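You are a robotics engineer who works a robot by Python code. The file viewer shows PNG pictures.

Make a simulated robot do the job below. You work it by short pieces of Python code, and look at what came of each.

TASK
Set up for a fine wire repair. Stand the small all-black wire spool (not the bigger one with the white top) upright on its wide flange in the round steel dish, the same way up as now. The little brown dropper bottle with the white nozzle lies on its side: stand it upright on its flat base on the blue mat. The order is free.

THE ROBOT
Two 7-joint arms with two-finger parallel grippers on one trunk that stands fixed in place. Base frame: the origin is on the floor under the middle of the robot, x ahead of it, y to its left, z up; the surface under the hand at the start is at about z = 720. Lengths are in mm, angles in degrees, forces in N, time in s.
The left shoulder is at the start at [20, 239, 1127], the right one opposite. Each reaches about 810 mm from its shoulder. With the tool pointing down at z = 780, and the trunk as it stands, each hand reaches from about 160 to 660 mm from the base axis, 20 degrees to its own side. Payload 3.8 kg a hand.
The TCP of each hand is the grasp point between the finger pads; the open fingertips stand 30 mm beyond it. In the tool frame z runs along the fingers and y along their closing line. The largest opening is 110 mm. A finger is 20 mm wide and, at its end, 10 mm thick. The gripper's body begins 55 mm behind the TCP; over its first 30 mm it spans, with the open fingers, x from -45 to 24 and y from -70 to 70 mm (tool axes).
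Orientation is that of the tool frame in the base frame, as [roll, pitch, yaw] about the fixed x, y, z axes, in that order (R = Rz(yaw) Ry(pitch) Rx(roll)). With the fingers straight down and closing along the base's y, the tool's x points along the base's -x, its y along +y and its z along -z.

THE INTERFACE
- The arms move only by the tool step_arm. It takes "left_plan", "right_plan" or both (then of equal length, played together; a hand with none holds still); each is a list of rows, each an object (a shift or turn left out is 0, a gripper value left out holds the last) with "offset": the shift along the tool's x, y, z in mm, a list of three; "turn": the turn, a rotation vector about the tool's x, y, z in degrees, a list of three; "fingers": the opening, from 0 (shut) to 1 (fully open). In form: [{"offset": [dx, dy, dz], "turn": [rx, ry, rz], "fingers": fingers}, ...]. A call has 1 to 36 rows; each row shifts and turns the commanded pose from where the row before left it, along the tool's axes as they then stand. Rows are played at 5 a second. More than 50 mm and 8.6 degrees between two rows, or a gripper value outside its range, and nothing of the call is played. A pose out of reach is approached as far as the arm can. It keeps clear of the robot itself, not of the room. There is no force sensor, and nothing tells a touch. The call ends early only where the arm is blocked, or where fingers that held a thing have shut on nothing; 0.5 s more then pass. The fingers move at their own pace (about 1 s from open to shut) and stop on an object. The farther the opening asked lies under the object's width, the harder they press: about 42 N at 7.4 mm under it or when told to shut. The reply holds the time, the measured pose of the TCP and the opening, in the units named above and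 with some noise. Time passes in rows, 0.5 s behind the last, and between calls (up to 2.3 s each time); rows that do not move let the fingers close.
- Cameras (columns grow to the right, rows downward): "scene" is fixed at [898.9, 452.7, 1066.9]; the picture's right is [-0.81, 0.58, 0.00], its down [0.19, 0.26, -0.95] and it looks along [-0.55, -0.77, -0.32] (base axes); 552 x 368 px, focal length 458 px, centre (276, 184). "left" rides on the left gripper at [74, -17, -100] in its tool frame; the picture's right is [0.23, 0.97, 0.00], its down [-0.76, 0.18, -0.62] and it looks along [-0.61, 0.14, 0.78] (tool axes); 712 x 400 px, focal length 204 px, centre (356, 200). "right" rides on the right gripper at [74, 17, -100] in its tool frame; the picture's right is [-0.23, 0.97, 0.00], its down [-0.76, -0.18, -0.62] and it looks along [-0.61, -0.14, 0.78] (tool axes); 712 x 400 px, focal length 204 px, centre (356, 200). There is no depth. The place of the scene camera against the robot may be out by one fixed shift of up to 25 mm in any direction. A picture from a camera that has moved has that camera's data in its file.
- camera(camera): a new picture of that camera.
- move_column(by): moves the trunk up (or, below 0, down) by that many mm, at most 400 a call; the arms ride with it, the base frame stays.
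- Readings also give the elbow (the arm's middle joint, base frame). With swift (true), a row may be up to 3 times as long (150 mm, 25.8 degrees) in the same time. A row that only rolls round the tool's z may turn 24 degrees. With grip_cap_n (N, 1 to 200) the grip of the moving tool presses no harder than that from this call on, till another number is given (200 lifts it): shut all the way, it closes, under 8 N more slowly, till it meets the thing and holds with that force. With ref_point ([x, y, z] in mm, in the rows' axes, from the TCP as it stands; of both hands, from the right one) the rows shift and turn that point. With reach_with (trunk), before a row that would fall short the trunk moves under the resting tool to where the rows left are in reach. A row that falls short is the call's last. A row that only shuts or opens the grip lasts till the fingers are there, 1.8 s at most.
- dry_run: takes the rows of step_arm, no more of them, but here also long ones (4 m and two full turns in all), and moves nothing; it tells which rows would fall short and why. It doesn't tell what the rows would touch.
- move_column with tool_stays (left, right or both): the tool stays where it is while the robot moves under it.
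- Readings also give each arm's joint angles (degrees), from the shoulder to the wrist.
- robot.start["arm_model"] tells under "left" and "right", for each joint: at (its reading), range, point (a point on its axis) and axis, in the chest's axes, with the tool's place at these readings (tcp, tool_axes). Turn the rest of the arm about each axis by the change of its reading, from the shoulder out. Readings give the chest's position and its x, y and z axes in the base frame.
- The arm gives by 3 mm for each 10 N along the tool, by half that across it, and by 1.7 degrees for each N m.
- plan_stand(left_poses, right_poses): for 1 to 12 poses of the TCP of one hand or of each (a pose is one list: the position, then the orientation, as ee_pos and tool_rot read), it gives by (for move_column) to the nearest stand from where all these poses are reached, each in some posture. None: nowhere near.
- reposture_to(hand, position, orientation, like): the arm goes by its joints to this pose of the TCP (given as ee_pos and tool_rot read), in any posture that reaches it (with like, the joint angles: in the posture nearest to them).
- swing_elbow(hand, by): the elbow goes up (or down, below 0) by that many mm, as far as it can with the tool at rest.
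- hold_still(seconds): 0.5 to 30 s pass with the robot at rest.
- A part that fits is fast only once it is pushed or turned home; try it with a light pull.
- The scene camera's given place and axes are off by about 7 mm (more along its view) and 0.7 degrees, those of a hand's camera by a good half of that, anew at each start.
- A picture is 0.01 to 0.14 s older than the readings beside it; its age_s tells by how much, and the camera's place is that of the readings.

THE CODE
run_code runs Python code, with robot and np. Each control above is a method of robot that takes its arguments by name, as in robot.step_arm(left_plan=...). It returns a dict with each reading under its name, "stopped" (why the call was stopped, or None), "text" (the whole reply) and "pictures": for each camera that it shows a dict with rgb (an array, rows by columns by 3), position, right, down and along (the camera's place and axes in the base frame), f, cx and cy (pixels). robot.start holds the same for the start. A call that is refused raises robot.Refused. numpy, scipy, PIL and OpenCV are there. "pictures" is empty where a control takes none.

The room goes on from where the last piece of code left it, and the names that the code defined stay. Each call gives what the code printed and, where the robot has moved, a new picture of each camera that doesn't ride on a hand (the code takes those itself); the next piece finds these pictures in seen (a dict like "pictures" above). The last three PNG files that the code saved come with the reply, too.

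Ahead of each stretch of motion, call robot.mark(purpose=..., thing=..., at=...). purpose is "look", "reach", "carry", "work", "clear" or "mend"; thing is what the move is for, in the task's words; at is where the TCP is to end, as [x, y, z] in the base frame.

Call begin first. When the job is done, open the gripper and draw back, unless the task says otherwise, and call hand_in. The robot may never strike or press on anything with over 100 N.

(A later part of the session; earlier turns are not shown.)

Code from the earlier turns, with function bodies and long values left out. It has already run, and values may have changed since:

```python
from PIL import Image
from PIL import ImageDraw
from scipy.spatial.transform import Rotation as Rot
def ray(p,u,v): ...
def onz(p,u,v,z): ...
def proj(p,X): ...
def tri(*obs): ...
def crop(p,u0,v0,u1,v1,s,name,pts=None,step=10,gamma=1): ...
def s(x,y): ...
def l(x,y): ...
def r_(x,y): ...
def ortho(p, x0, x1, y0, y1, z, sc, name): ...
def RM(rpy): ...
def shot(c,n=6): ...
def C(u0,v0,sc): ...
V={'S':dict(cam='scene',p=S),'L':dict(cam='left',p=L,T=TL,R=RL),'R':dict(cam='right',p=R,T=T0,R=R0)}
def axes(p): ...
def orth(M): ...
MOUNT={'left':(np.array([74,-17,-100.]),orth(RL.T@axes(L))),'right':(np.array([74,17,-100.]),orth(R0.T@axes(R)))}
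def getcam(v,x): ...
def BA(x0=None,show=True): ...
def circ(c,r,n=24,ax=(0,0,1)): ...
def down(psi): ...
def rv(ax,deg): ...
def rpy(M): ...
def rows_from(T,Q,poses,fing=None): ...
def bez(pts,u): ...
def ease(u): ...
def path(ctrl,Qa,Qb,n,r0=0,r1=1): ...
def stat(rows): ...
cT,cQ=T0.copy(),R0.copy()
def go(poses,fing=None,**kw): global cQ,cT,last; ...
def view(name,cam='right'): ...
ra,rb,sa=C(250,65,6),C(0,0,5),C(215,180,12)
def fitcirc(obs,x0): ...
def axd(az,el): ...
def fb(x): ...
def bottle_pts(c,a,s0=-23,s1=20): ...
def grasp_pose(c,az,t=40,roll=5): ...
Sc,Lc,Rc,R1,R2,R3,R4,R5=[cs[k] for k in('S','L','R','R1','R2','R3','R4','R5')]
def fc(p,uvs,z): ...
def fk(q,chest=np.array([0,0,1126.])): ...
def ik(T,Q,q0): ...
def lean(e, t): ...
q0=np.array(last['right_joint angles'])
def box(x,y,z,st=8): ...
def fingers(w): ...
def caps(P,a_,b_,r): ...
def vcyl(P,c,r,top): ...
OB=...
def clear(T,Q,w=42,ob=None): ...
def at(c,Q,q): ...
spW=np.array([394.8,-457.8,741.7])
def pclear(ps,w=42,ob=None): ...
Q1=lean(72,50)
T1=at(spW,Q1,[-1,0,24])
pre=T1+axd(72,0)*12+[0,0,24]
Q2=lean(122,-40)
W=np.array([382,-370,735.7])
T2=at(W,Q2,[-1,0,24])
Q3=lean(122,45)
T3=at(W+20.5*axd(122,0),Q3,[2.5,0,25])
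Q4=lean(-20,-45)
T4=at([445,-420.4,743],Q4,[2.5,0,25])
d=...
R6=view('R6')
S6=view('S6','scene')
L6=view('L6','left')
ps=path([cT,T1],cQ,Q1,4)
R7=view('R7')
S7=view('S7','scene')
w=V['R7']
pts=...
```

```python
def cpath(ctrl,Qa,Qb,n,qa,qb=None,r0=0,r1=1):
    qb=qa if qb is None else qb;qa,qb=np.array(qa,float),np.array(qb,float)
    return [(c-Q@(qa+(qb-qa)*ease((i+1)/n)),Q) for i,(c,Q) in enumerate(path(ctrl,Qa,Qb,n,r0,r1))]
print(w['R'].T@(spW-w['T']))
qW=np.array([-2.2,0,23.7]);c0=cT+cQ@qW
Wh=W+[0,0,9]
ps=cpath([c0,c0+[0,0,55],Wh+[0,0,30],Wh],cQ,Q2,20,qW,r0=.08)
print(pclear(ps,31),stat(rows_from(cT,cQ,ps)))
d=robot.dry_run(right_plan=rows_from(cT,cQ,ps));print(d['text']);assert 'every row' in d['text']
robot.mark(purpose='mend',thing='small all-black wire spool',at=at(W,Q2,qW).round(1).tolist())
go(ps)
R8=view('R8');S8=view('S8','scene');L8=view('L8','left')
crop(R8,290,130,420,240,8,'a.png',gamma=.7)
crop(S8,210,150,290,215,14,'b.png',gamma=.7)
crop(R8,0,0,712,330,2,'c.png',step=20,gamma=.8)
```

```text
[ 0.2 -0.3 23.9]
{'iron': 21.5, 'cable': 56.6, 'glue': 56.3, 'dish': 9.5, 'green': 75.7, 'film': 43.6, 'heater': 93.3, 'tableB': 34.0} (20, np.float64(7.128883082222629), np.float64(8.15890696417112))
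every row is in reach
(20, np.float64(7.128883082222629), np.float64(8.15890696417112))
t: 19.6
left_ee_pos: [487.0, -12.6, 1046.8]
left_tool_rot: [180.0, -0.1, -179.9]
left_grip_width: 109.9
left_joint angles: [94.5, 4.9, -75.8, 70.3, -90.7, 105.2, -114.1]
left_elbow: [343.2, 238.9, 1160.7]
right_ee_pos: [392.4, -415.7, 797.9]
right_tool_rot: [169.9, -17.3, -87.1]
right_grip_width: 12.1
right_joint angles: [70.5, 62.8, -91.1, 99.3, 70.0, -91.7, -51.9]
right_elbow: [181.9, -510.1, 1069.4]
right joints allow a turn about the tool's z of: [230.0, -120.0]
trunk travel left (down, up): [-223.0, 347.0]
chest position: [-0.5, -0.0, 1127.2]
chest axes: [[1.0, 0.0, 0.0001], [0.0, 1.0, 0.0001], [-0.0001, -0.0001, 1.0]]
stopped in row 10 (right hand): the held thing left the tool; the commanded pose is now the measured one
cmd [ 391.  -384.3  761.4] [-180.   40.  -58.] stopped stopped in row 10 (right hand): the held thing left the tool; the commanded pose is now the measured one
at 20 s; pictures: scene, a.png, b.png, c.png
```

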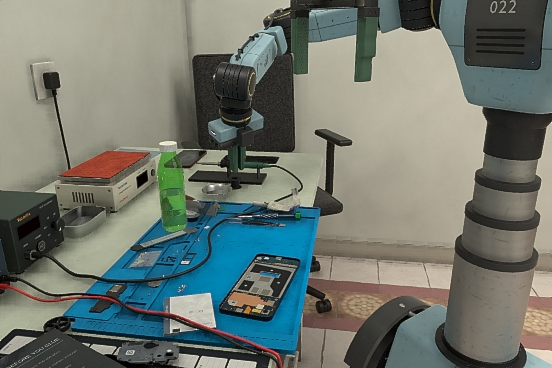

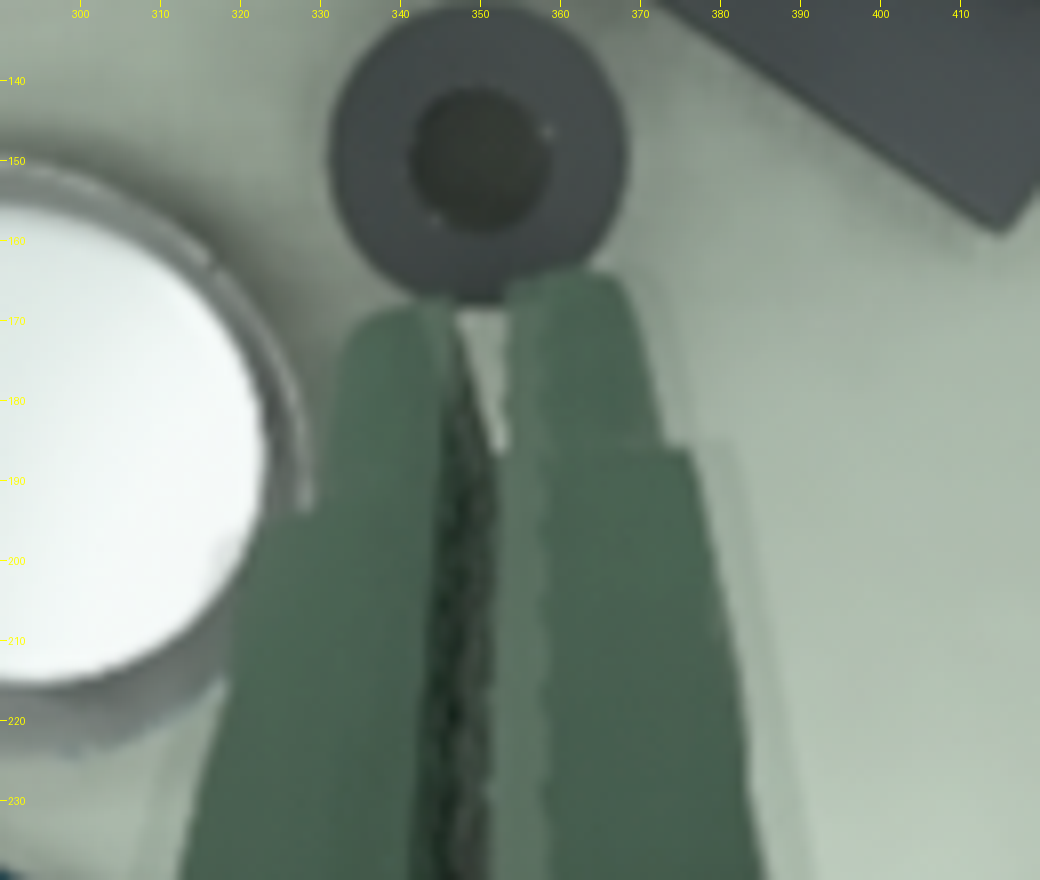

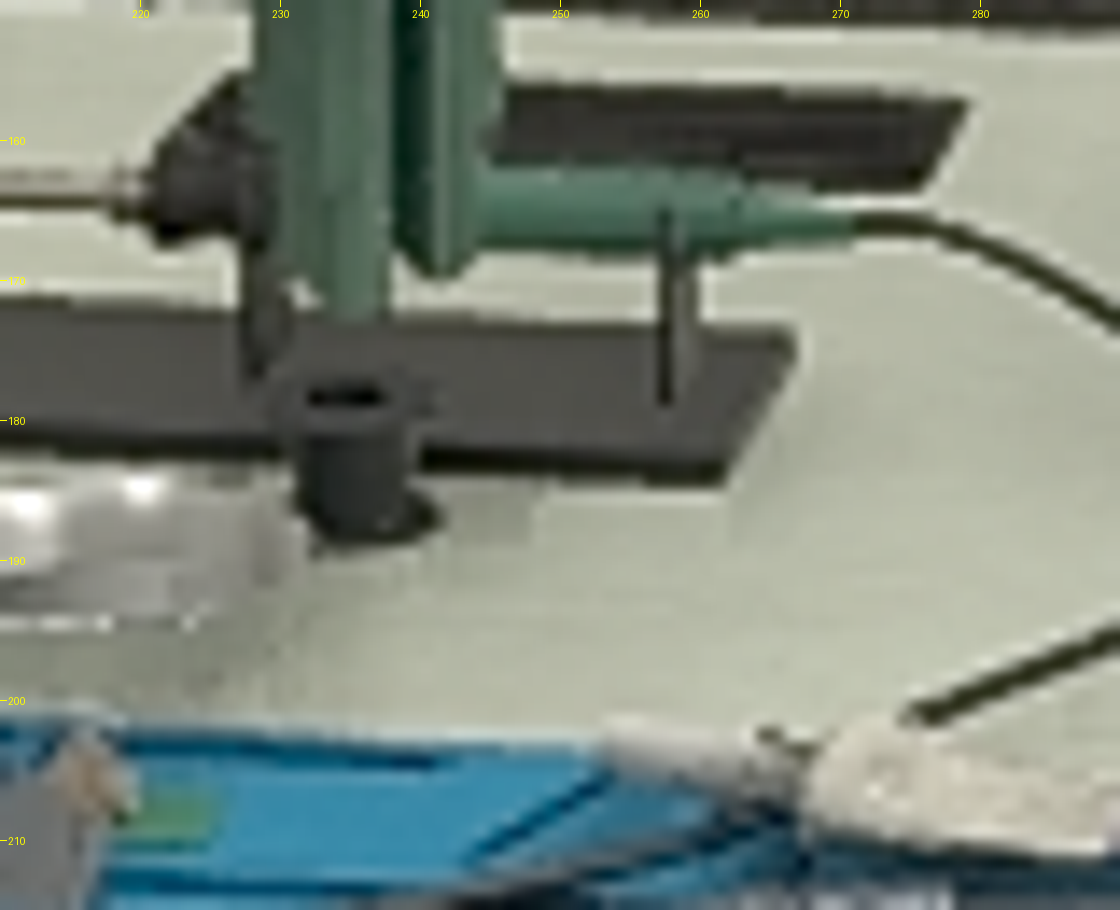

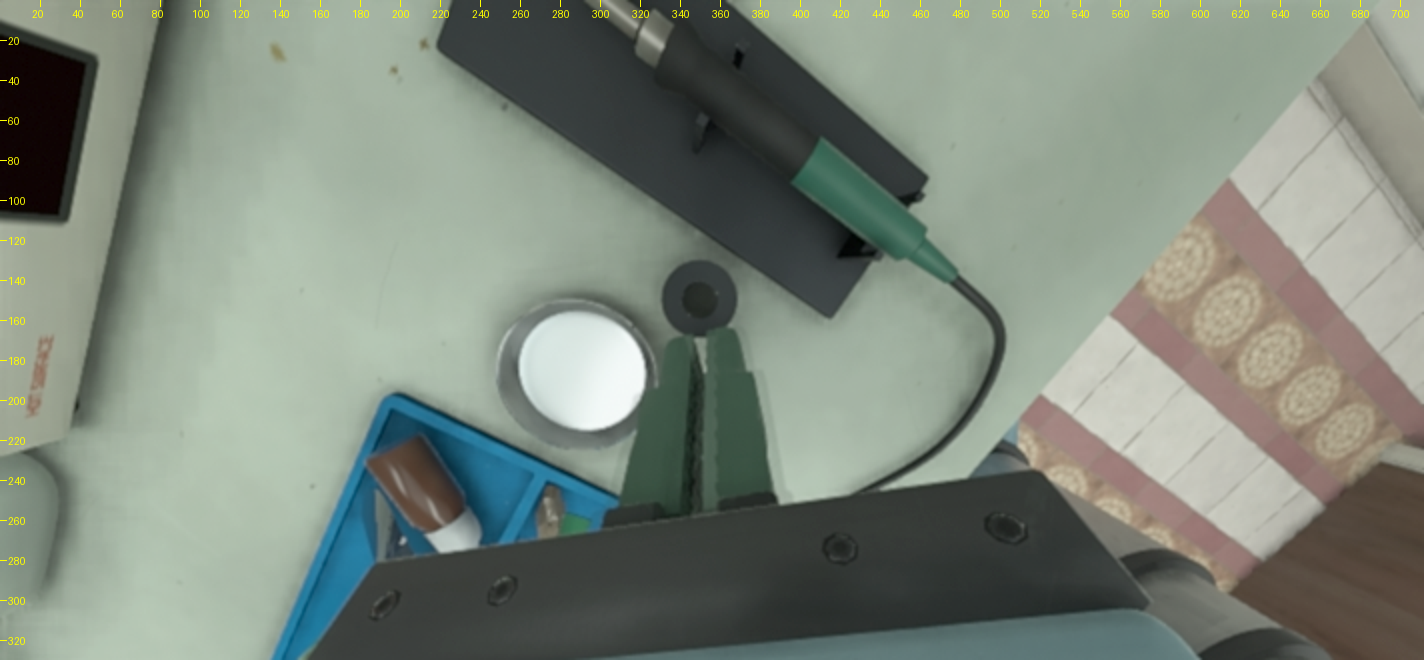

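```python
cT=np.array(last['right_ee_pos']);cQ=RM(last['right_tool_rot'])
R9=view('R9');S9=view('S9','scene')
ims=[]
for k in('R2','R3','R4'):
    a_=V[k]['p']['rgb'][145:212,320:386].astype(float);a_=np.clip(a_/110,0,1)**.6*255
    im=Image.fromarray(a_.astype(np.uint8)).resize((66*7,67*7),Image.BICUBIC);d=ImageDraw.Draw(im)
    for x in(13,33.4):d.line([x*7,0,x*7,469],fill='red')
    for y in(7.3,59.3):d.line([0,y*7,462,y*7],fill='red')
    ims.append(np.array(im))
Image.fromarray(np.hstack(ims)).save('a.png')
crop(R9,160,110,400,290,6,'b.png',gamma=.7)
crop(S9,195,160,265,205,16,'c.png',gamma=.7)
print(V['R9']['p']['position'],V['R8']['p']['position'],cQ.T@(V['R9']['p']['position']-cT),np.degrees(Rot.from_matrix((cQ@MOUNT['right'][1]).T@orth(axes(V['R9']['p']))).as_rotvec()))
```

```text
[ 396.1 -456.9  917.3] [ 396.1 -456.9  917.3] [  75.    16.3 -100.4] [ 0.  -0.3  0. ]
at 20 s; pictures: a.png, b.png, c.png
```

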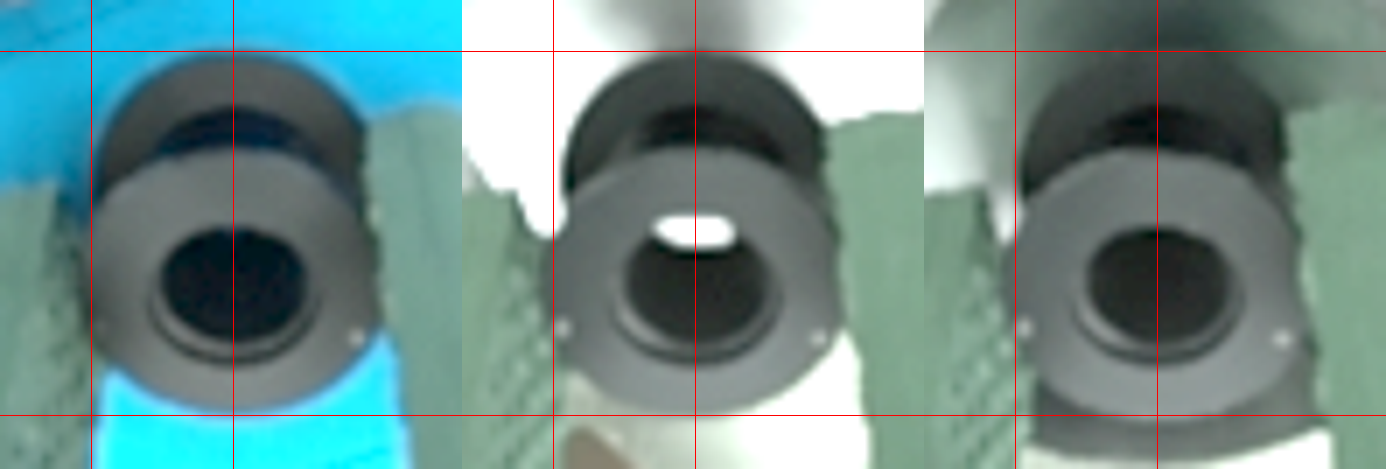

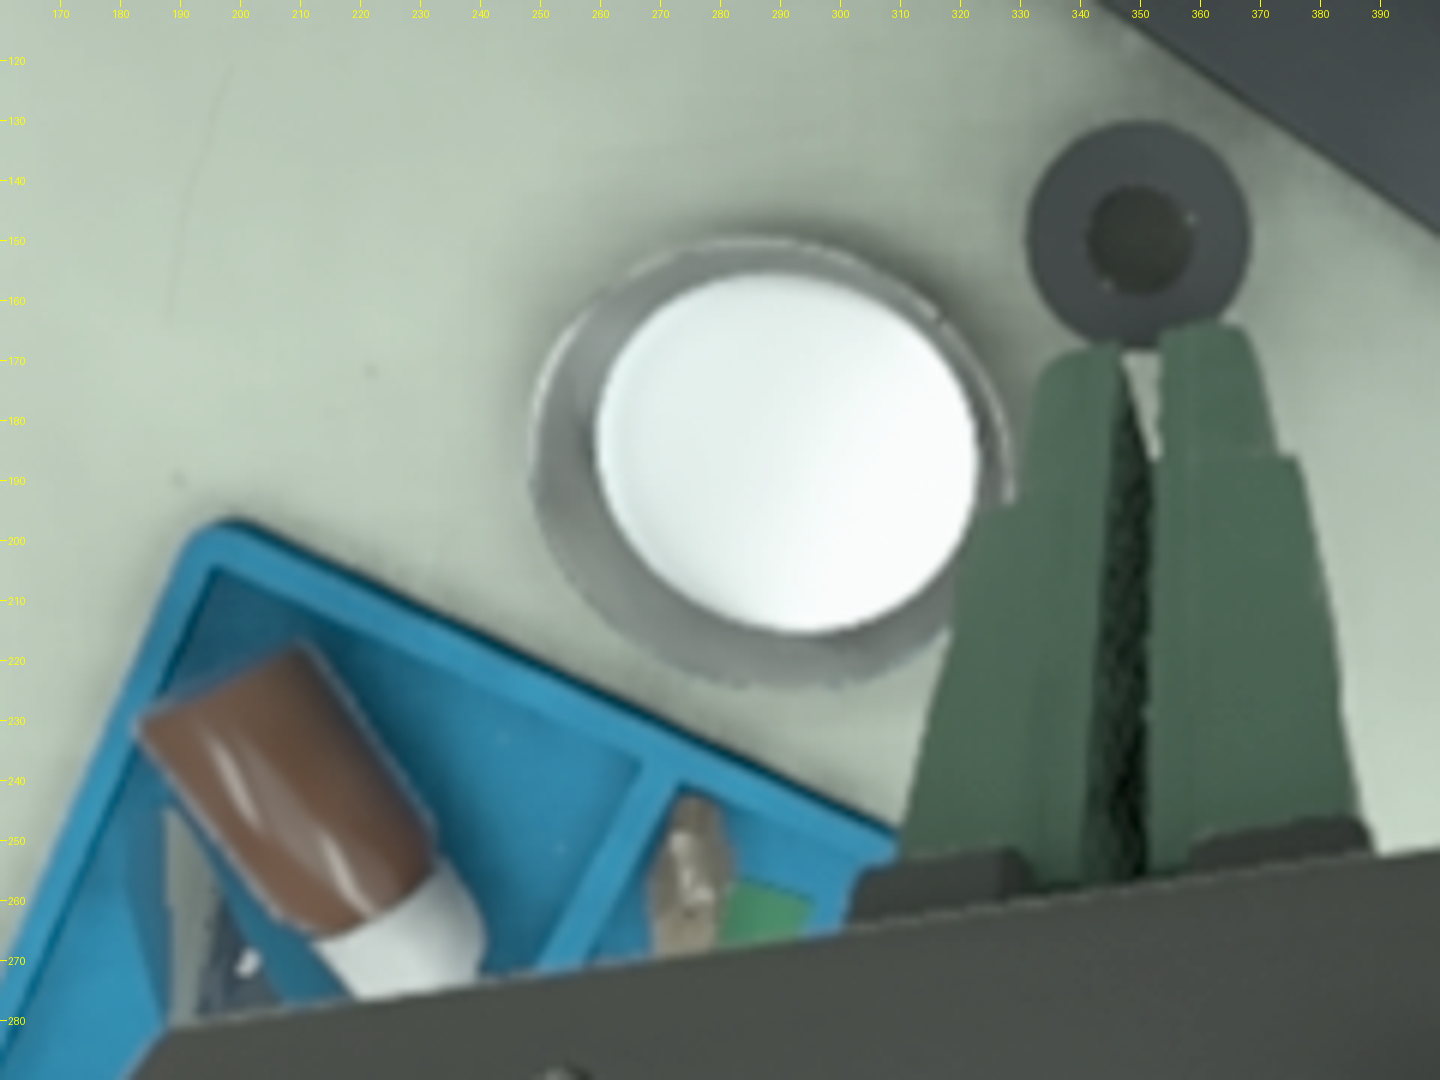

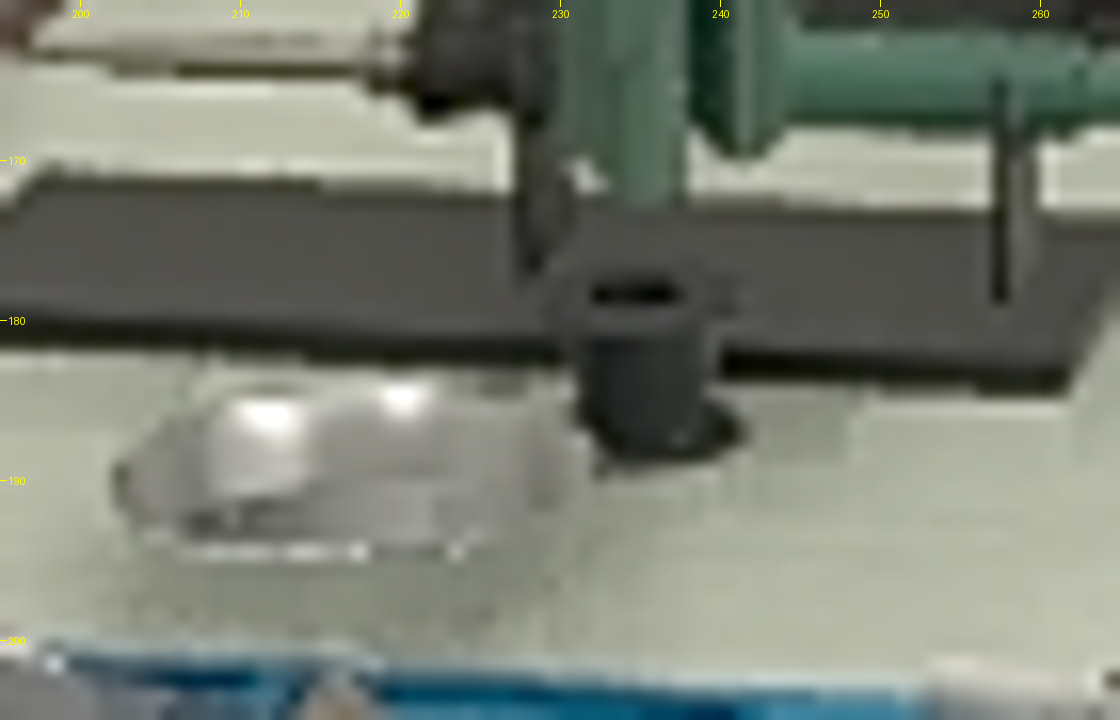

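```python
rg=C(160,110,6)
top=[rg(*q) for q in[(1026,236),(1252,236),(1139,120),(1135,351),(1058,155),(1220,154),(1060,318)]]
print('top',fc(R9,top,742.5))
rim=[rg(*q) for q in[(528,455),(770,234),(1017,480),(790,688),(590,305),(945,315),(590,610)]]
print('rim',fc(R9,rim,732.5))
flo=[rg(*q) for q in[(595,440),(775,274),(978,465),(800,632),(640,328),(655,572),(925,335)]]
print('floor',fc(R9,flo,722))
print('scene',tri((Sc,195+636/16,160+293/16),(R9,*rg(1139,236))))
r6=C(220,90,6);print('R6 top',fc(R6,[r6(*q) for q in[(711,528),(937,528),(826,416),(745,610),(745,448),(905,447)]],742.5))
print('R1 top',fc(R1,[ra(*q) for q in[(513,553),(729,553),(621,452),(621,653)]],743.9))
def boost(p,u0,v0,u1,v1,sc,lo=20,hi=75):
    a_=p['rgb'][v0:v1,u0:u1].astype(float);a_=np.clip((a_-lo)/(hi-lo),0,1)*255
    return np.array(Image.fromarray(a_.astype(np.uint8)).resize(((u1-u0)*sc,(v1-v0)*sc),Image.BICUBIC))
Image.fromarray(np.hstack([boost(R1,328,128,378,178,9,0,70),boost(R6,333,153,383,203,9,0,70),boost(R9,325,124,375,174,9,0,70)])).save('a.png')
```

```text
top (array([ 384.3, -441.7,   15.3]), np.float64(0.1))
rim (array([ 444.3, -419.1,   35.1]), np.float64(0.8))
floor (array([ 444.5, -418.9,   29.1]), np.float64(0.3))
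scene (array([ 385.2, -442.6,  742.8]), [0.9, 0.9])
R6 top (array([ 394.5, -458. ,   15.7]), np.float64(0.2))
R1 top (array([ 488.3, -203.3,   15.2]), np.float64(0.1))
at 20 s; pictures: a.png
```

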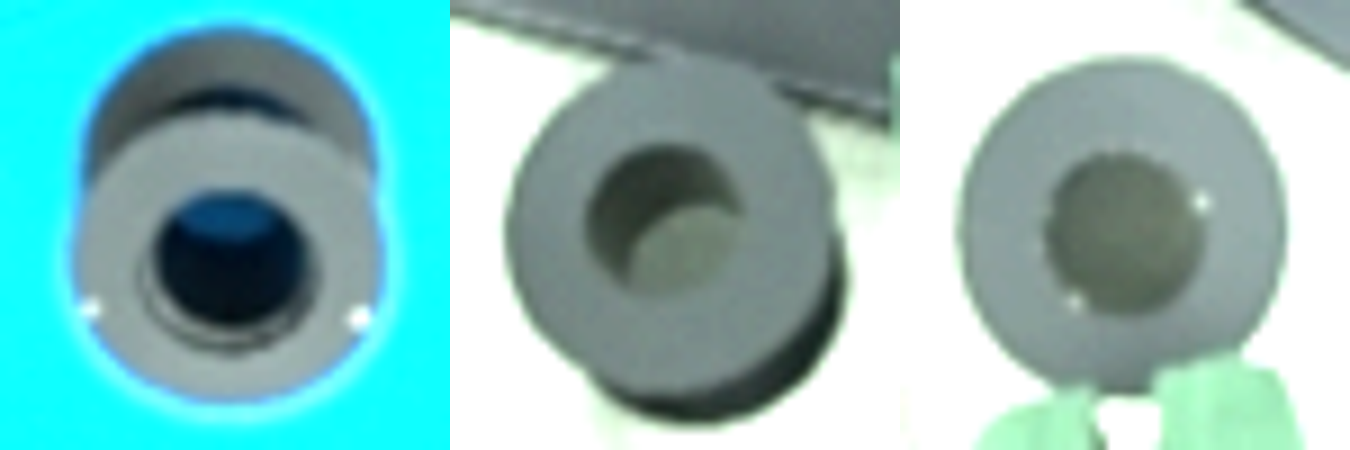

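```python
def go(poses,fing=None,**kw):
    global cT,cQ,last
    rows=rows_from(cT,cQ,poses,fing);print(stat(rows))
    last=robot.step_arm(right_plan=rows,**kw)
    cT,cQ=poses[-1]
    if last['stopped']: cT=np.array(last['right_ee_pos']);cQ=RM(last['right_tool_rot'])
    print({k:v for k,v in last.items() if k.startswith('right') or k=='t'});print('cmd',cT,rpy(cQ),'stopped',last['stopped'])
    return last
sp=np.array([384.5,-441.9,742.5]);Qv=down(228);hov=sp+[0,0,42]
ps=path([cT,(cT+hov)/2+[0,0,6],hov],cQ,Qv,9);print(pclear(ps,44))
robot.mark(purpose='mend',thing='small all-black wire spool',at=(sp+[0,0,20]).tolist())
go(ps,[44/110]*9)
R10=view('R10');S10=view('S10','scene')
pts=np.r_[circ(sp,15.2),circ(sp-[0,0,21.5],15.7)]
crop(R10,260,90,440,260,6,'b.png',proj(R10,pts),gamma=.7)
Image.fromarray(np.hstack([boost(R1,323,125,383,185,10,0,80),boost(R10,323,132,383,192,10,0,80)])).save('a.png')
```

```text
{'iron': 32.9, 'cable': 59.6, 'glue': 108.8, 'dish': 23.8, 'green': 131.6, 'film': 81.2, 'heater': 166.5, 'tableB': 108.0}
(9, np.float64(5.105863492103956), np.float64(7.888915909046059))
{'t': 22.2, 'right_ee_pos': [385.2, -441.4, 783.6], 'right_tool_rot': [180.0, 0.0, -132.2], 'right_grip_width': 43.7, 'right_joint angles': [62.2, 74.6, -83.7, 99.9, 79.0, -71.1, -21.1], 'right_elbow': [121.1, -541.7, 1075.5], "right joints allow a turn about the tool's z of": [190.0, -150.0]}
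cmd [ 384.5 -441.9  784.5] [ 180.    0. -132.] stopped None
at 22 s; pictures: scene, b.png, a.png
```

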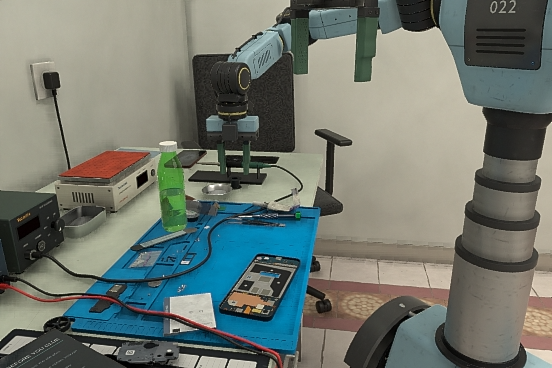

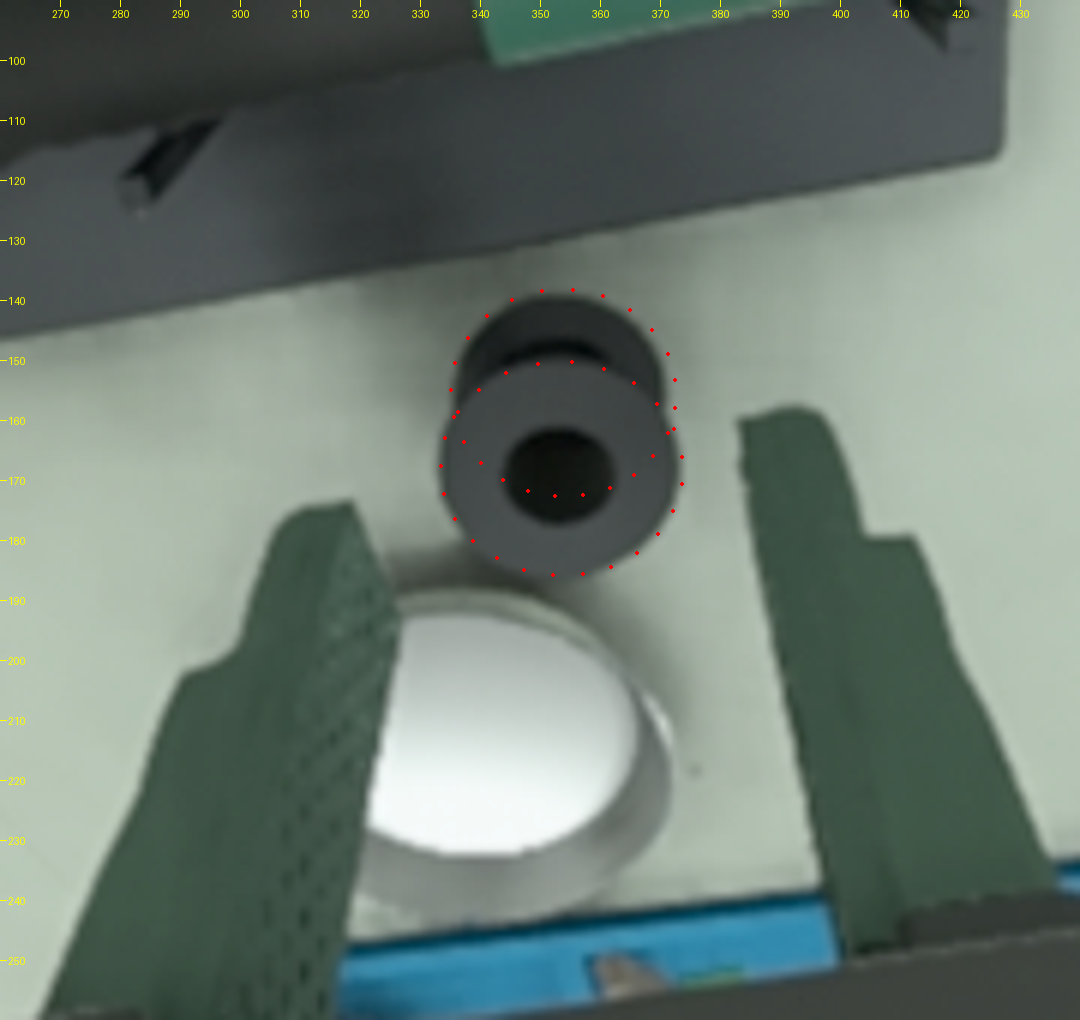

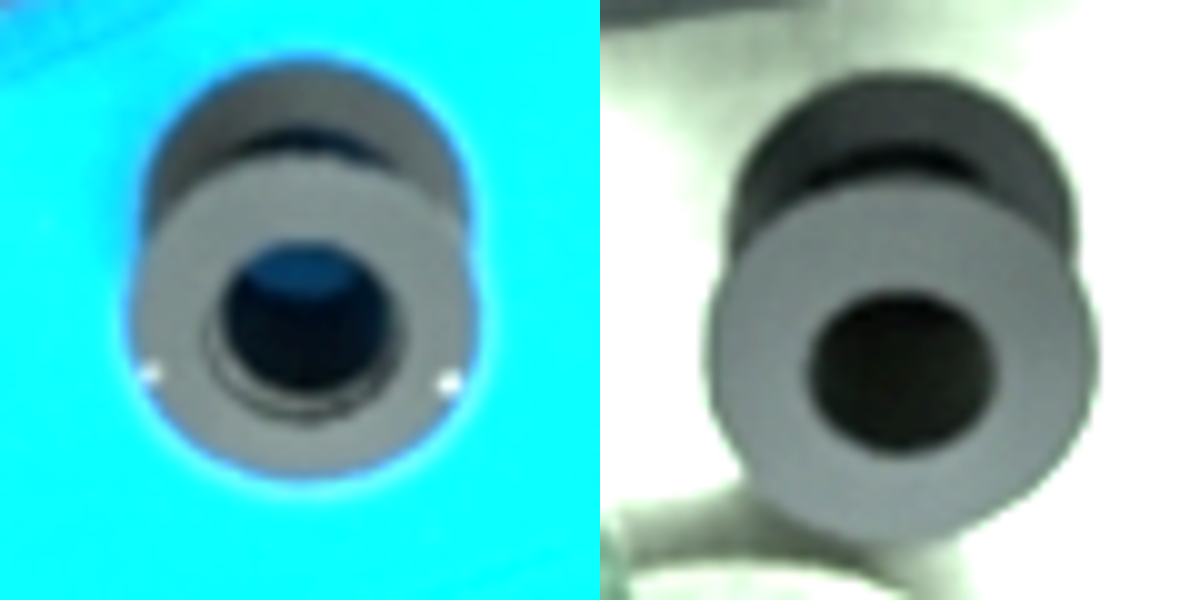

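```python
dish=np.array([444.5,-419.2]);OB['dish']=lambda P:vcyl(P,dish,35.2,733.5)
r10=C(260,90,6)
print('top',fc(R10,[r10(*q) for q in[(440,470),(680,468),(558,358),(558,578),(475,545),(645,545)]],742.3),'bot',fc(R10,[r10(*q) for q in[(455,395),(665,392),(557,294),(485,325),(632,322)]],721))
spW=np.array([384.6,-441.8,741.6]);qW=np.array([3,0,18.]);qN=np.array([-1,0,21.])
for e in(40,45,50,55,60):
  for t in(45,50):
    Q=lean(e,t);T=at(spW,Q,qW);print('pick',e,t,clear(T,Q,40),*ik(T,Q,q0))
for t2,t3 in((-45,45),(-40,45),(-40,50)):
  res=[]
  for x in range(350,401,5):
    for y in range(-395,-344,5):
      for e in(40,50,60):
        W=np.array([x,y,735.7]);N=W+20.5*axd(e,0)
        Qa,Qb=lean(e,t2),lean(e,t3)
        d1,d2=clear(at(W,Qa,qW),Qa,40),clear(at(N,Qb,qN),Qb,40)
        res.append((min(min(d1.values()),min(d2.values())),x,y,e,min(d1,key=d1.get),min(d2,key=d2.get)))
  res.sort(reverse=True);print(t2,t3,res[:6])
for e in(-20,-10,40,45,50,55,60):
  for t in(-45,-40):
    Q=lean(e,t);T=at([*dish,743.5],Q,qN);print('dish',e,t,clear(T,Q,35))
```

```text
top (array([ 384.7, -442.1,   15.3]), np.float64(0.3)) bot (array([ 384.5, -442.5,   14.6]), np.float64(0.1))
pick 40 45 {'iron': 35.5, 'cable': 65.8, 'glue': 67.1, 'dish': 10.6, 'green': 36.0, 'film': 34.6, 'heater': 147.5, 'tableB': 33.3} [  60.5   44.   -84.7   68.5   65.  -112.   -13.7] 0.0007072607712741702
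pick 40 50 {'iron': 34.8, 'cable': 65.2, 'glue': 59.7, 'dish': 9.5, 'green': 18.6, 'film': 25.4, 'heater': 146.5, 'tableB': 25.8} [  64.5   40.5  -93.8   63.4   69.2 -112.   -13.8] 0.0011795078677973288
pick 45 45 {'iron': 37.9, 'cable': 64.6, 'glue': 67.7, 'dish': 9.4, 'green': 41.3, 'film': 33.8, 'heater': 153.8, 'tableB': 33.3} [  59.8   44.8  -84.4   72.    62.  -112.   -15.9] 0.0006346897149638949
pick 45 50 {'iron': 37.2, 'cable': 64.1, 'glue': 59.4, 'dish': 8.1, 'green': 26.7, 'film': 24.8, 'heater': 153.8, 'tableB': 25.8} [  64.    41.6  -93.5   67.4   65.9 -112.   -15.4] 0.0009136793298382749
pick 50 45 {'iron': 35.9, 'cable': 63.8, 'glue': 62.9, 'dish': 7.4, 'green': 47.0, 'film': 34.4, 'heater': 159.8, 'tableB': 33.3} [  59.3   45.7  -84.6   75.5   59.3 -111.7  -18. ] 0.0005633365957704315
pick 50 50 {'iron': 35.2, 'cable': 63.2, 'glue': 55.9, 'dish': 6.9, 'green': 33.9, 'film': 25.6, 'heater': 159.7, 'tableB': 25.8} [  63.4   42.6  -93.1   71.4   62.6 -112.   -17.1] 0.000672198268366325
pick 55 45 {'iron': 33.7, 'cable': 63.3, 'glue': 58.9, 'dish': 5.6, 'green': 56.6, 'film': 36.3, 'heater': 164.9, 'tableB': 33.3} [  59.6   46.7  -86.1   79.    57.3 -110.9  -19.9] 0.000533338189825372
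pick 55 50 {'iron': 33.0, 'cable': 62.8, 'glue': 50.8, 'dish': 4.9, 'green': 46.2, 'film': 28.0, 'heater': 165.1, 'tableB': 25.8} [  62.5   43.7  -92.6   75.3   59.1 -112.   -19. ] 0.0005292325605262986
pick 60 45 {'iron': 31.7, 'cable': 63.1, 'glue': 56.5, 'dish': 4.6, 'green': 66.3, 'film': 39.8, 'heater': 169.1, 'tableB': 33.3} [  59.8   47.7  -87.5   82.4   55.2 -109.9  -21.8] 0.000576306314201247
pick 60 50 {'iron': 30.9, 'cable': 62.7, 'glue': 47.6, 'dish': 3.6, 'green': 57.5, 'film': 32.2, 'heater': 169.8, 'tableB': 25.8} [  61.5   44.8  -91.8   79.1   55.4 -112.   -21.1] 0.0005274710247249459
-45 45 [(16.6, 375, -365, 40, 'iron', 'film'), (15.7, 375, -370, 40, 'dish', 'dish'), (15.7, 370, -365, 40, 'iron', 'glue'), (15.0, 375, -365, 50, 'iron', 'glue'), (14.7, 380, -370, 50, 'dish', 'glue'), (14.5, 370, -370, 40, 'iron', 'glue')]
-40 45 [(16.0, 375, -365, 40, 'iron', 'film'), (15.7, 375, -370, 40, 'dish', 'dish'), (15.7, 370, -365, 40, 'iron', 'glue'), (15.2, 380, -370, 50, 'dish', 'glue'), (15.0, 375, -365, 50, 'iron', 'glue'), (14.6, 355, -380, 50, 'iron', 'glue')]
-40 50 [(11.9, 380, -365, 50, 'iron', 'film'), (11.9, 375, -360, 40, 'iron', 'film'), (11.9, 375, -365, 40, 'iron', 'film'), (11.9, 375, -370, 40, 'dish', 'film'), (11.9, 370, -360, 40, 'iron', 'cable'), (11.4, 385, -370, 50, 'dish', 'film')]
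dish -20 -45 {'iron': 32.7, 'cable': 40.4, 'glue': 67.4, 'dish': -4.1, 'green': 138.8, 'film': 39.7, 'heater': 159.2, 'tableB': 31.0}
dish -20 -40 {'iron': 37.1, 'cable': 53.7, 'glue': 70.3, 'dish': -4.0, 'green': 138.8, 'film': 39.7, 'heater': 159.5, 'tableB': 43.4}
dish -10 -45 {'iron': 25.8, 'cable': 22.9, 'glue': 80.3, 'dish': -4.1, 'green': 140.3, 'film': 40.4, 'heater': 156.2, 'tableB': 31.0}
dish -10 -40 {'iron': 28.3, 'cable': 31.5, 'glue': 82.0, 'dish': -4.0, 'green': 140.3, 'film': 40.4, 'heater': 156.5, 'tableB': 43.4}
dish 40 -45 {'iron': 4.0, 'cable': 48.6, 'glue': 89.3, 'dish': -4.1, 'green': 155.8, 'film': 57.2, 'heater': 134.1, 'tableB': 31.0}
dish 40 -40 {'iron': 9.4, 'cable': 50.6, 'glue': 89.2, 'dish': -4.0, 'green': 155.8, 'film': 57.2, 'heater': 134.3, 'tableB': 43.4}
dish 45 -45 {'iron': 7.9, 'cable': 61.0, 'glue': 90.0, 'dish': -4.1, 'green': 154.0, 'film': 58.5, 'heater': 127.7, 'tableB': 31.0}
dish 45 -40 {'iron': 12.1, 'cable': 62.4, 'glue': 89.9, 'dish': -4.0, 'green': 154.0, 'film': 58.6, 'heater': 128.2, 'tableB': 43.4}
dish 50 -45 {'iron': 10.9, 'cable': 68.2, 'glue': 90.9, 'dish': -4.1, 'green': 151.6, 'film': 56.9, 'heater': 121.7, 'tableB': 31.0}
dish 50 -40 {'iron': 14.1, 'cable': 72.6, 'glue': 90.9, 'dish': -4.0, 'green': 151.7, 'film': 57.0, 'heater': 122.5, 'tableB': 43.4}
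dish 55 -45 {'iron': 11.8, 'cable': 72.3, 'glue': 92.2, 'dish': -4.1, 'green': 149.4, 'film': 55.3, 'heater': 115.5, 'tableB': 31.0}
dish 55 -40 {'iron': 12.9, 'cable': 75.5, 'glue': 92.2, 'dish': -4.0, 'green': 149.5, 'film': 55.3, 'heater': 117.3, 'tableB': 43.4}
dish 60 -45 {'iron': 9.2, 'cable': 76.8, 'glue': 93.7, 'dish': -4.1, 'green': 147.4, 'film': 53.0, 'heater': 109.1, 'tableB': 31.0}
dish 60 -40 {'iron': 10.6, 'cable': 79.3, 'glue': 93.6, 'dish': -4.0, 'green': 147.4, 'film': 53.1, 'heater': 112.0, 'tableB': 43.4}
at 22 s; pictures: none, as the robot has not moved
```

```python
def lpath(ctrl,ea,eb,ta,tb,n,qa,qb=None,r0=0,r1=1,prof=ease):
    qb=qa if qb is None else qb;qa,qb=np.array(qa,float),np.array(qb,float);out=[]
    for i in range(1,n+1):
        s_=prof((i/n-r0)/(r1-r0));Q=lean(ea+(eb-ea)*s_,ta+(tb-ta)*s_);out.append((bez(ctrl,ease(i/n))-Q@(qa+(qb-qa)*ease(i/n)),Q))
    return out
def trap(u,k=.22):
    u=float(np.clip(u,0,1));v=1/(1-k)
    return v*u*u/(2*k) if u<k else (1-v*(1-u)**2/(2*k) if u>1-k else v*(u-k/2))
E=48;spW=np.array([384.4,-442.2,741.6]);W=np.array([376,-367,735.7])
c0=cT+cQ@qW
ps=lpath([c0,spW+[0,0,20],spW],E,E,0,45,8,qW,prof=trap)
Q2=lean(E,-45);Q3=lean(E,45);T3=at(W+20.5*axd(E,0),Q3,qN);Q4=lean(-20,-45);T4=at([*dish,743.5],Q4,qN)
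d=robot.dry_run(right_plan=rows_from(cT,cQ,ps+[(at(W+[0,0,14],Q2,qW),Q2),(at(W,Q2,qW),Q2),(T3,Q3),(T3+[0,0,25],Q3),(T4+[0,0,20],Q4),(T4,Q4)]));print(d['text'],pclear(ps,40))
assert 'every row' in d['text']
robot.mark(purpose='mend',thing='small all-black wire spool',at=ps[-1][0].round(1).tolist())
go(ps,[40/110]*8)
R11=view('R11');w=V['R11'];print('in tool',w['R'].T@(spW-w['T']))
pts=np.r_[circ(spW+[0,0,.8],15.4),[w['T']+w['R']@[x,sg*20,z] for x,z in((10,30),(-10,30),(3,18)) for sg in(1,-1,0)]]
crop(R11,290,130,420,250,8,'a.png',proj(R11,pts),gamma=.7)
```

```text
every row is in reach {'iron': 34.5, 'cable': 62.3, 'glue': 65.1, 'dish': 8.6, 'green': 44.3, 'film': 34.2, 'heater': 157.4, 'tableB': 33.3}
(8, np.float64(7.079600977456286), np.float64(7.2115))
{'t': 24.1, 'right_ee_pos': [395.2, -430.5, 752.8], 'right_tool_rot': [-179.6, -45.3, -132.3], 'right_grip_width': 39.3, 'right_joint angles': [66.6, 45.1, -96.8, 73.9, 67.9, -107.0, -14.5], 'right_elbow': [247.7, -446.1, 1025.2], "right joints allow a turn about the tool's z of": [190.0, -160.0]}
cmd [ 394.3 -431.2  752.2] [-180.  -45. -132.] stopped None
in tool [ 3.2  0.2 19.2]
at 24 s; pictures: scene, a.png
```

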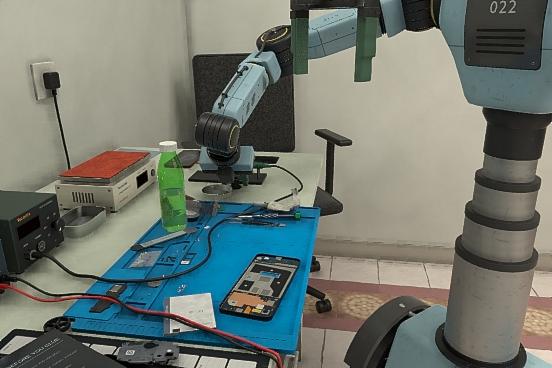

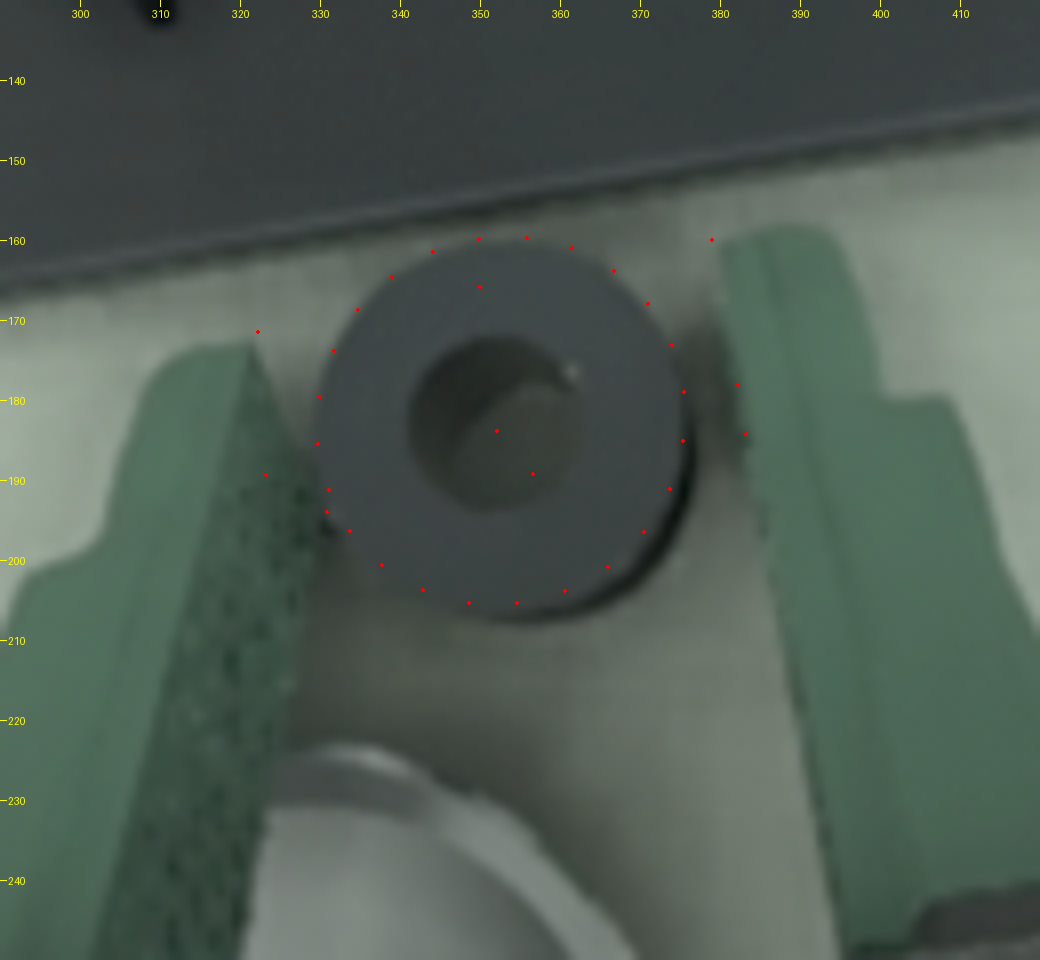

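```python
Tc=cT+cQ@[0,0,.7];qW=np.array([3.2,0,18.5]);c0=Tc+cQ@qW
Wh=np.array([376,-367,749.])
ps=lpath([c0,c0+[-6,5,26],[352,-385,756],Wh+[-3,0,2],Wh],E,E,45,-45,15,qW,r0=.04,prof=trap)
print(pclear(ps,31),stat(rows_from(Tc,cQ,ps)))
for t,q in ps: c=t+q@qW;print(c,round(np.linalg.norm(c[:2]-dish)),clear(t,q,31)['dish'],clear(t,q,31)['iron'])
assert min(pclear(ps,31).values())>7
robot.mark(purpose='mend',thing='small all-black wire spool',at=at(W,Q2,qW).round(1).tolist())
go([(Tc,cQ),(Tc,cQ)],[0,0],grip_cap_n=8)
R12=view('R12')
assert 29<last['right_grip_width']<32.5
go(ps)
R13=view('R13');S13=view('S13','scene')
crop(R12,290,130,420,250,6,'c.png',gamma=.7)
crop(R13,290,130,420,250,8,'a.png',gamma=.7)
crop(S13,210,110,340,215,9,'b.png',gamma=.7)
```

```text
{'iron': 18.8, 'cable': 27.6, 'glue': 65.6, 'dish': 9.6, 'green': 45.4, 'film': 35.6, 'heater': 157.8, 'tableB': 34.4} (15, np.float64(10.395896786713497), np.float64(8.0128))
[ 383.4 -442.6  742.2] 65 9.6 35.9
[ 382.3 -441.3  745.4] 66 12.1 35.1
[ 380.2 -438.1  749.5] 67 14.8 35.3
[ 377.2 -432.3  753.2] 69 15.9 37.3
[ 373.6 -423.7  755.8] 71 15.6 41.5
[ 370.2 -413.2  756.8] 75 16.3 47.8
[ 367.8 -401.8  756.6] 79 18.5 55.6
[ 366.9 -391.   755.4] 83 21.6 62.8
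[ 367.7 -381.8  753.8] 85 24.8 67.9
[ 369.5 -375.   752.3] 87 26.9 61.3
[ 371.8 -370.6  751. ] 87 27.2 45.8
[ 373.9 -368.2  750. ] 87 26.7 32.0
[ 375.2 -367.3  749.4] 87 26.0 23.2
[ 375.8 -367.   749.1] 86 25.5 19.5
[ 376. -367.  749.] 86 25.4 18.8
(2, np.float64(0.7), np.float64(0.0))
{'t': 25.3, 'right_ee_pos': [394.7, -431.0, 752.3], 'right_tool_rot': [-179.9, -45.2, -132.0], 'right_grip_width': 30.6, 'right_joint angles': [66.5, 45.1, -96.7, 73.7, 67.9, -107.0, -14.7], 'right_elbow': [246.7, -445.6, 1024.7], "right joints allow a turn about the tool's z of": [190.0, -160.0]}
cmd [ 394.  -431.5  751.7] [-180.  -45. -132.] stopped None
(15, np.float64(10.395896786713497), np.float64(8.0128))
{'t': 29.3, 'right_ee_pos': [367.8, -374.0, 765.0], 'right_tool_rot': [179.8, 44.8, -132.0], 'right_grip_width': 30.6, 'right_joint angles': [40.8, 84.9, -81.5, 106.9, 126.7, -17.3, -68.4], 'right_elbow': [61.2, -558.0, 1086.6], "right joints allow a turn about the tool's z of": [270.0, -100.0]}
cmd [ 368.8 -375.   764.3] [-180.   45. -132.] stopped None
at 29 s; pictures: scene, c.png, a.png, b.png
```

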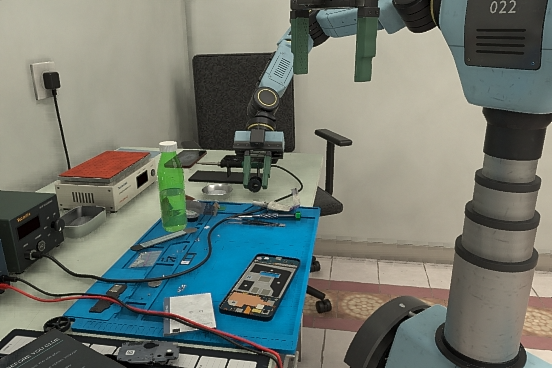

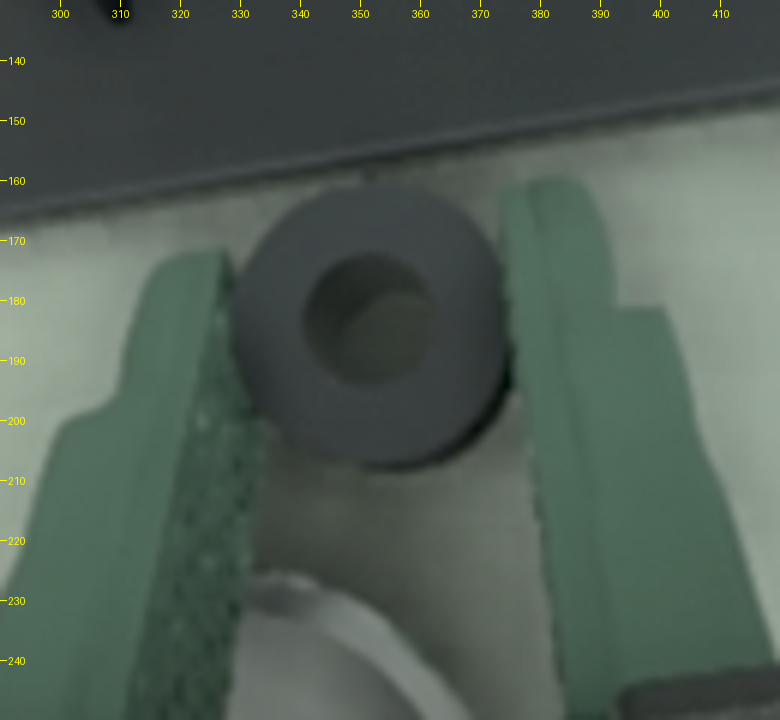

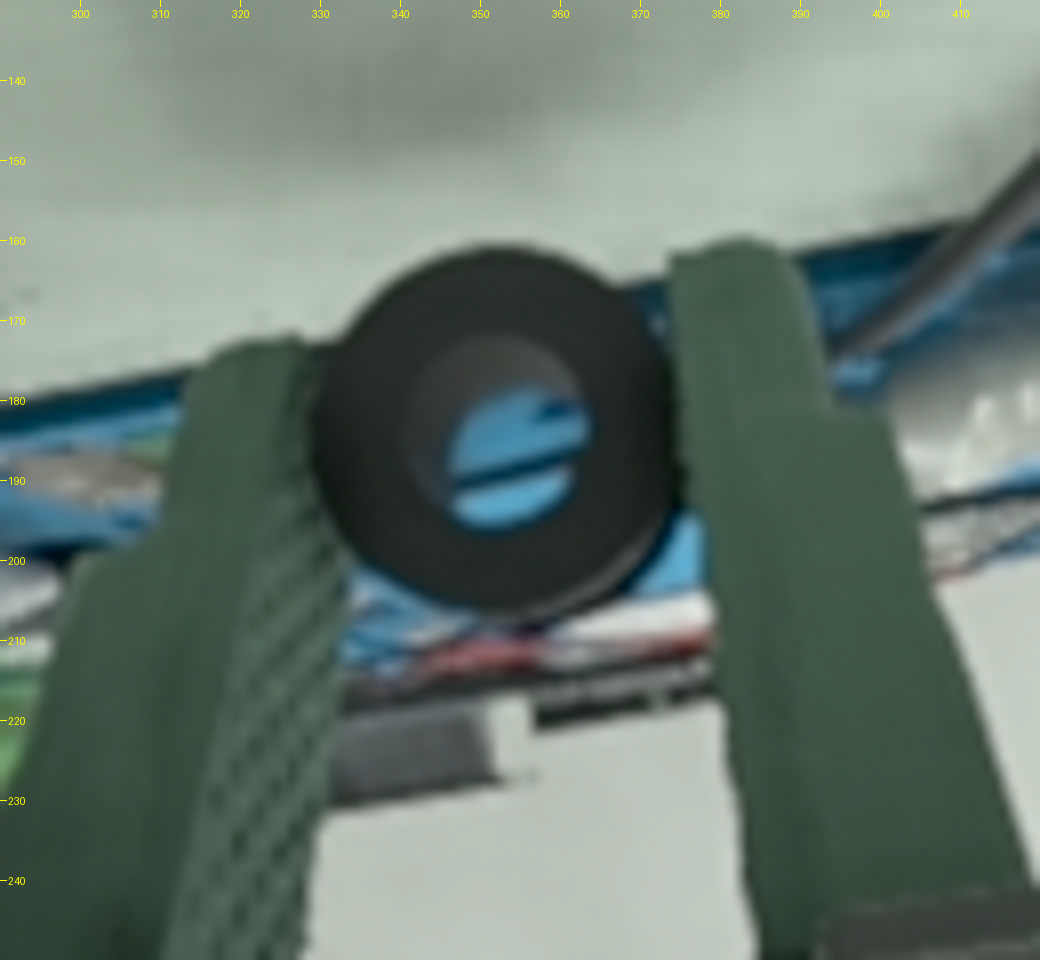

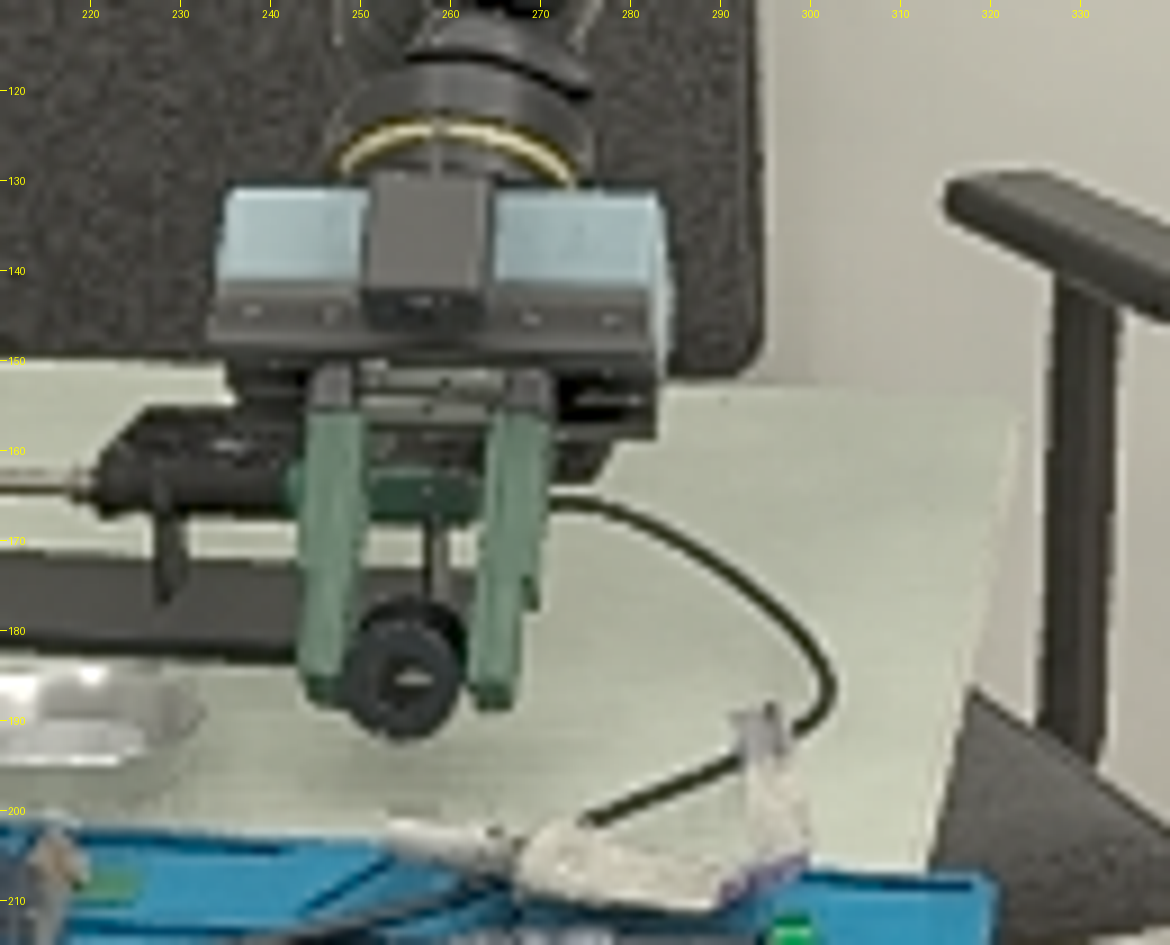

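```python
tg=cT+[0,0,-13.8];print(clear(tg,cQ,38));assert min(clear(tg,cQ,38).values())>9
ps=path([cT,tg],cQ,cQ,4)
go(ps+[ps[-1]],[0]*4+[38/110])
R14=view('R14');S14=view('S14','scene')
crop(R14,290,130,420,250,8,'a.png',gamma=.7)
crop(S14,210,140,300,215,12,'b.png',gamma=.7)
```

```text
{'iron': 16.8, 'cable': 24.5, 'glue': 63.4, 'dish': 21.0, 'green': 178.1, 'film': 76.7, 'heater': 209.3, 'tableB': 23.9}
(5, np.float64(4.7432722881993605), np.float64(0.0))
{'t': 31.2, 'right_ee_pos': [370.2, -375.3, 750.1], 'right_tool_rot': [179.8, 44.8, -132.0], 'right_grip_width': 37.7, 'right_joint angles': [39.0, 83.3, -80.9, 104.7, 129.8, -16.9, -72.4], 'right_elbow': [62.7, -558.3, 1078.7], "right joints allow a turn about the tool's z of": [270.0, -100.0]}
cmd [ 368.8 -375.   750.5] [-180.   45. -132.] stopped None
at 31 s; pictures: scene, a.png, b.png
```

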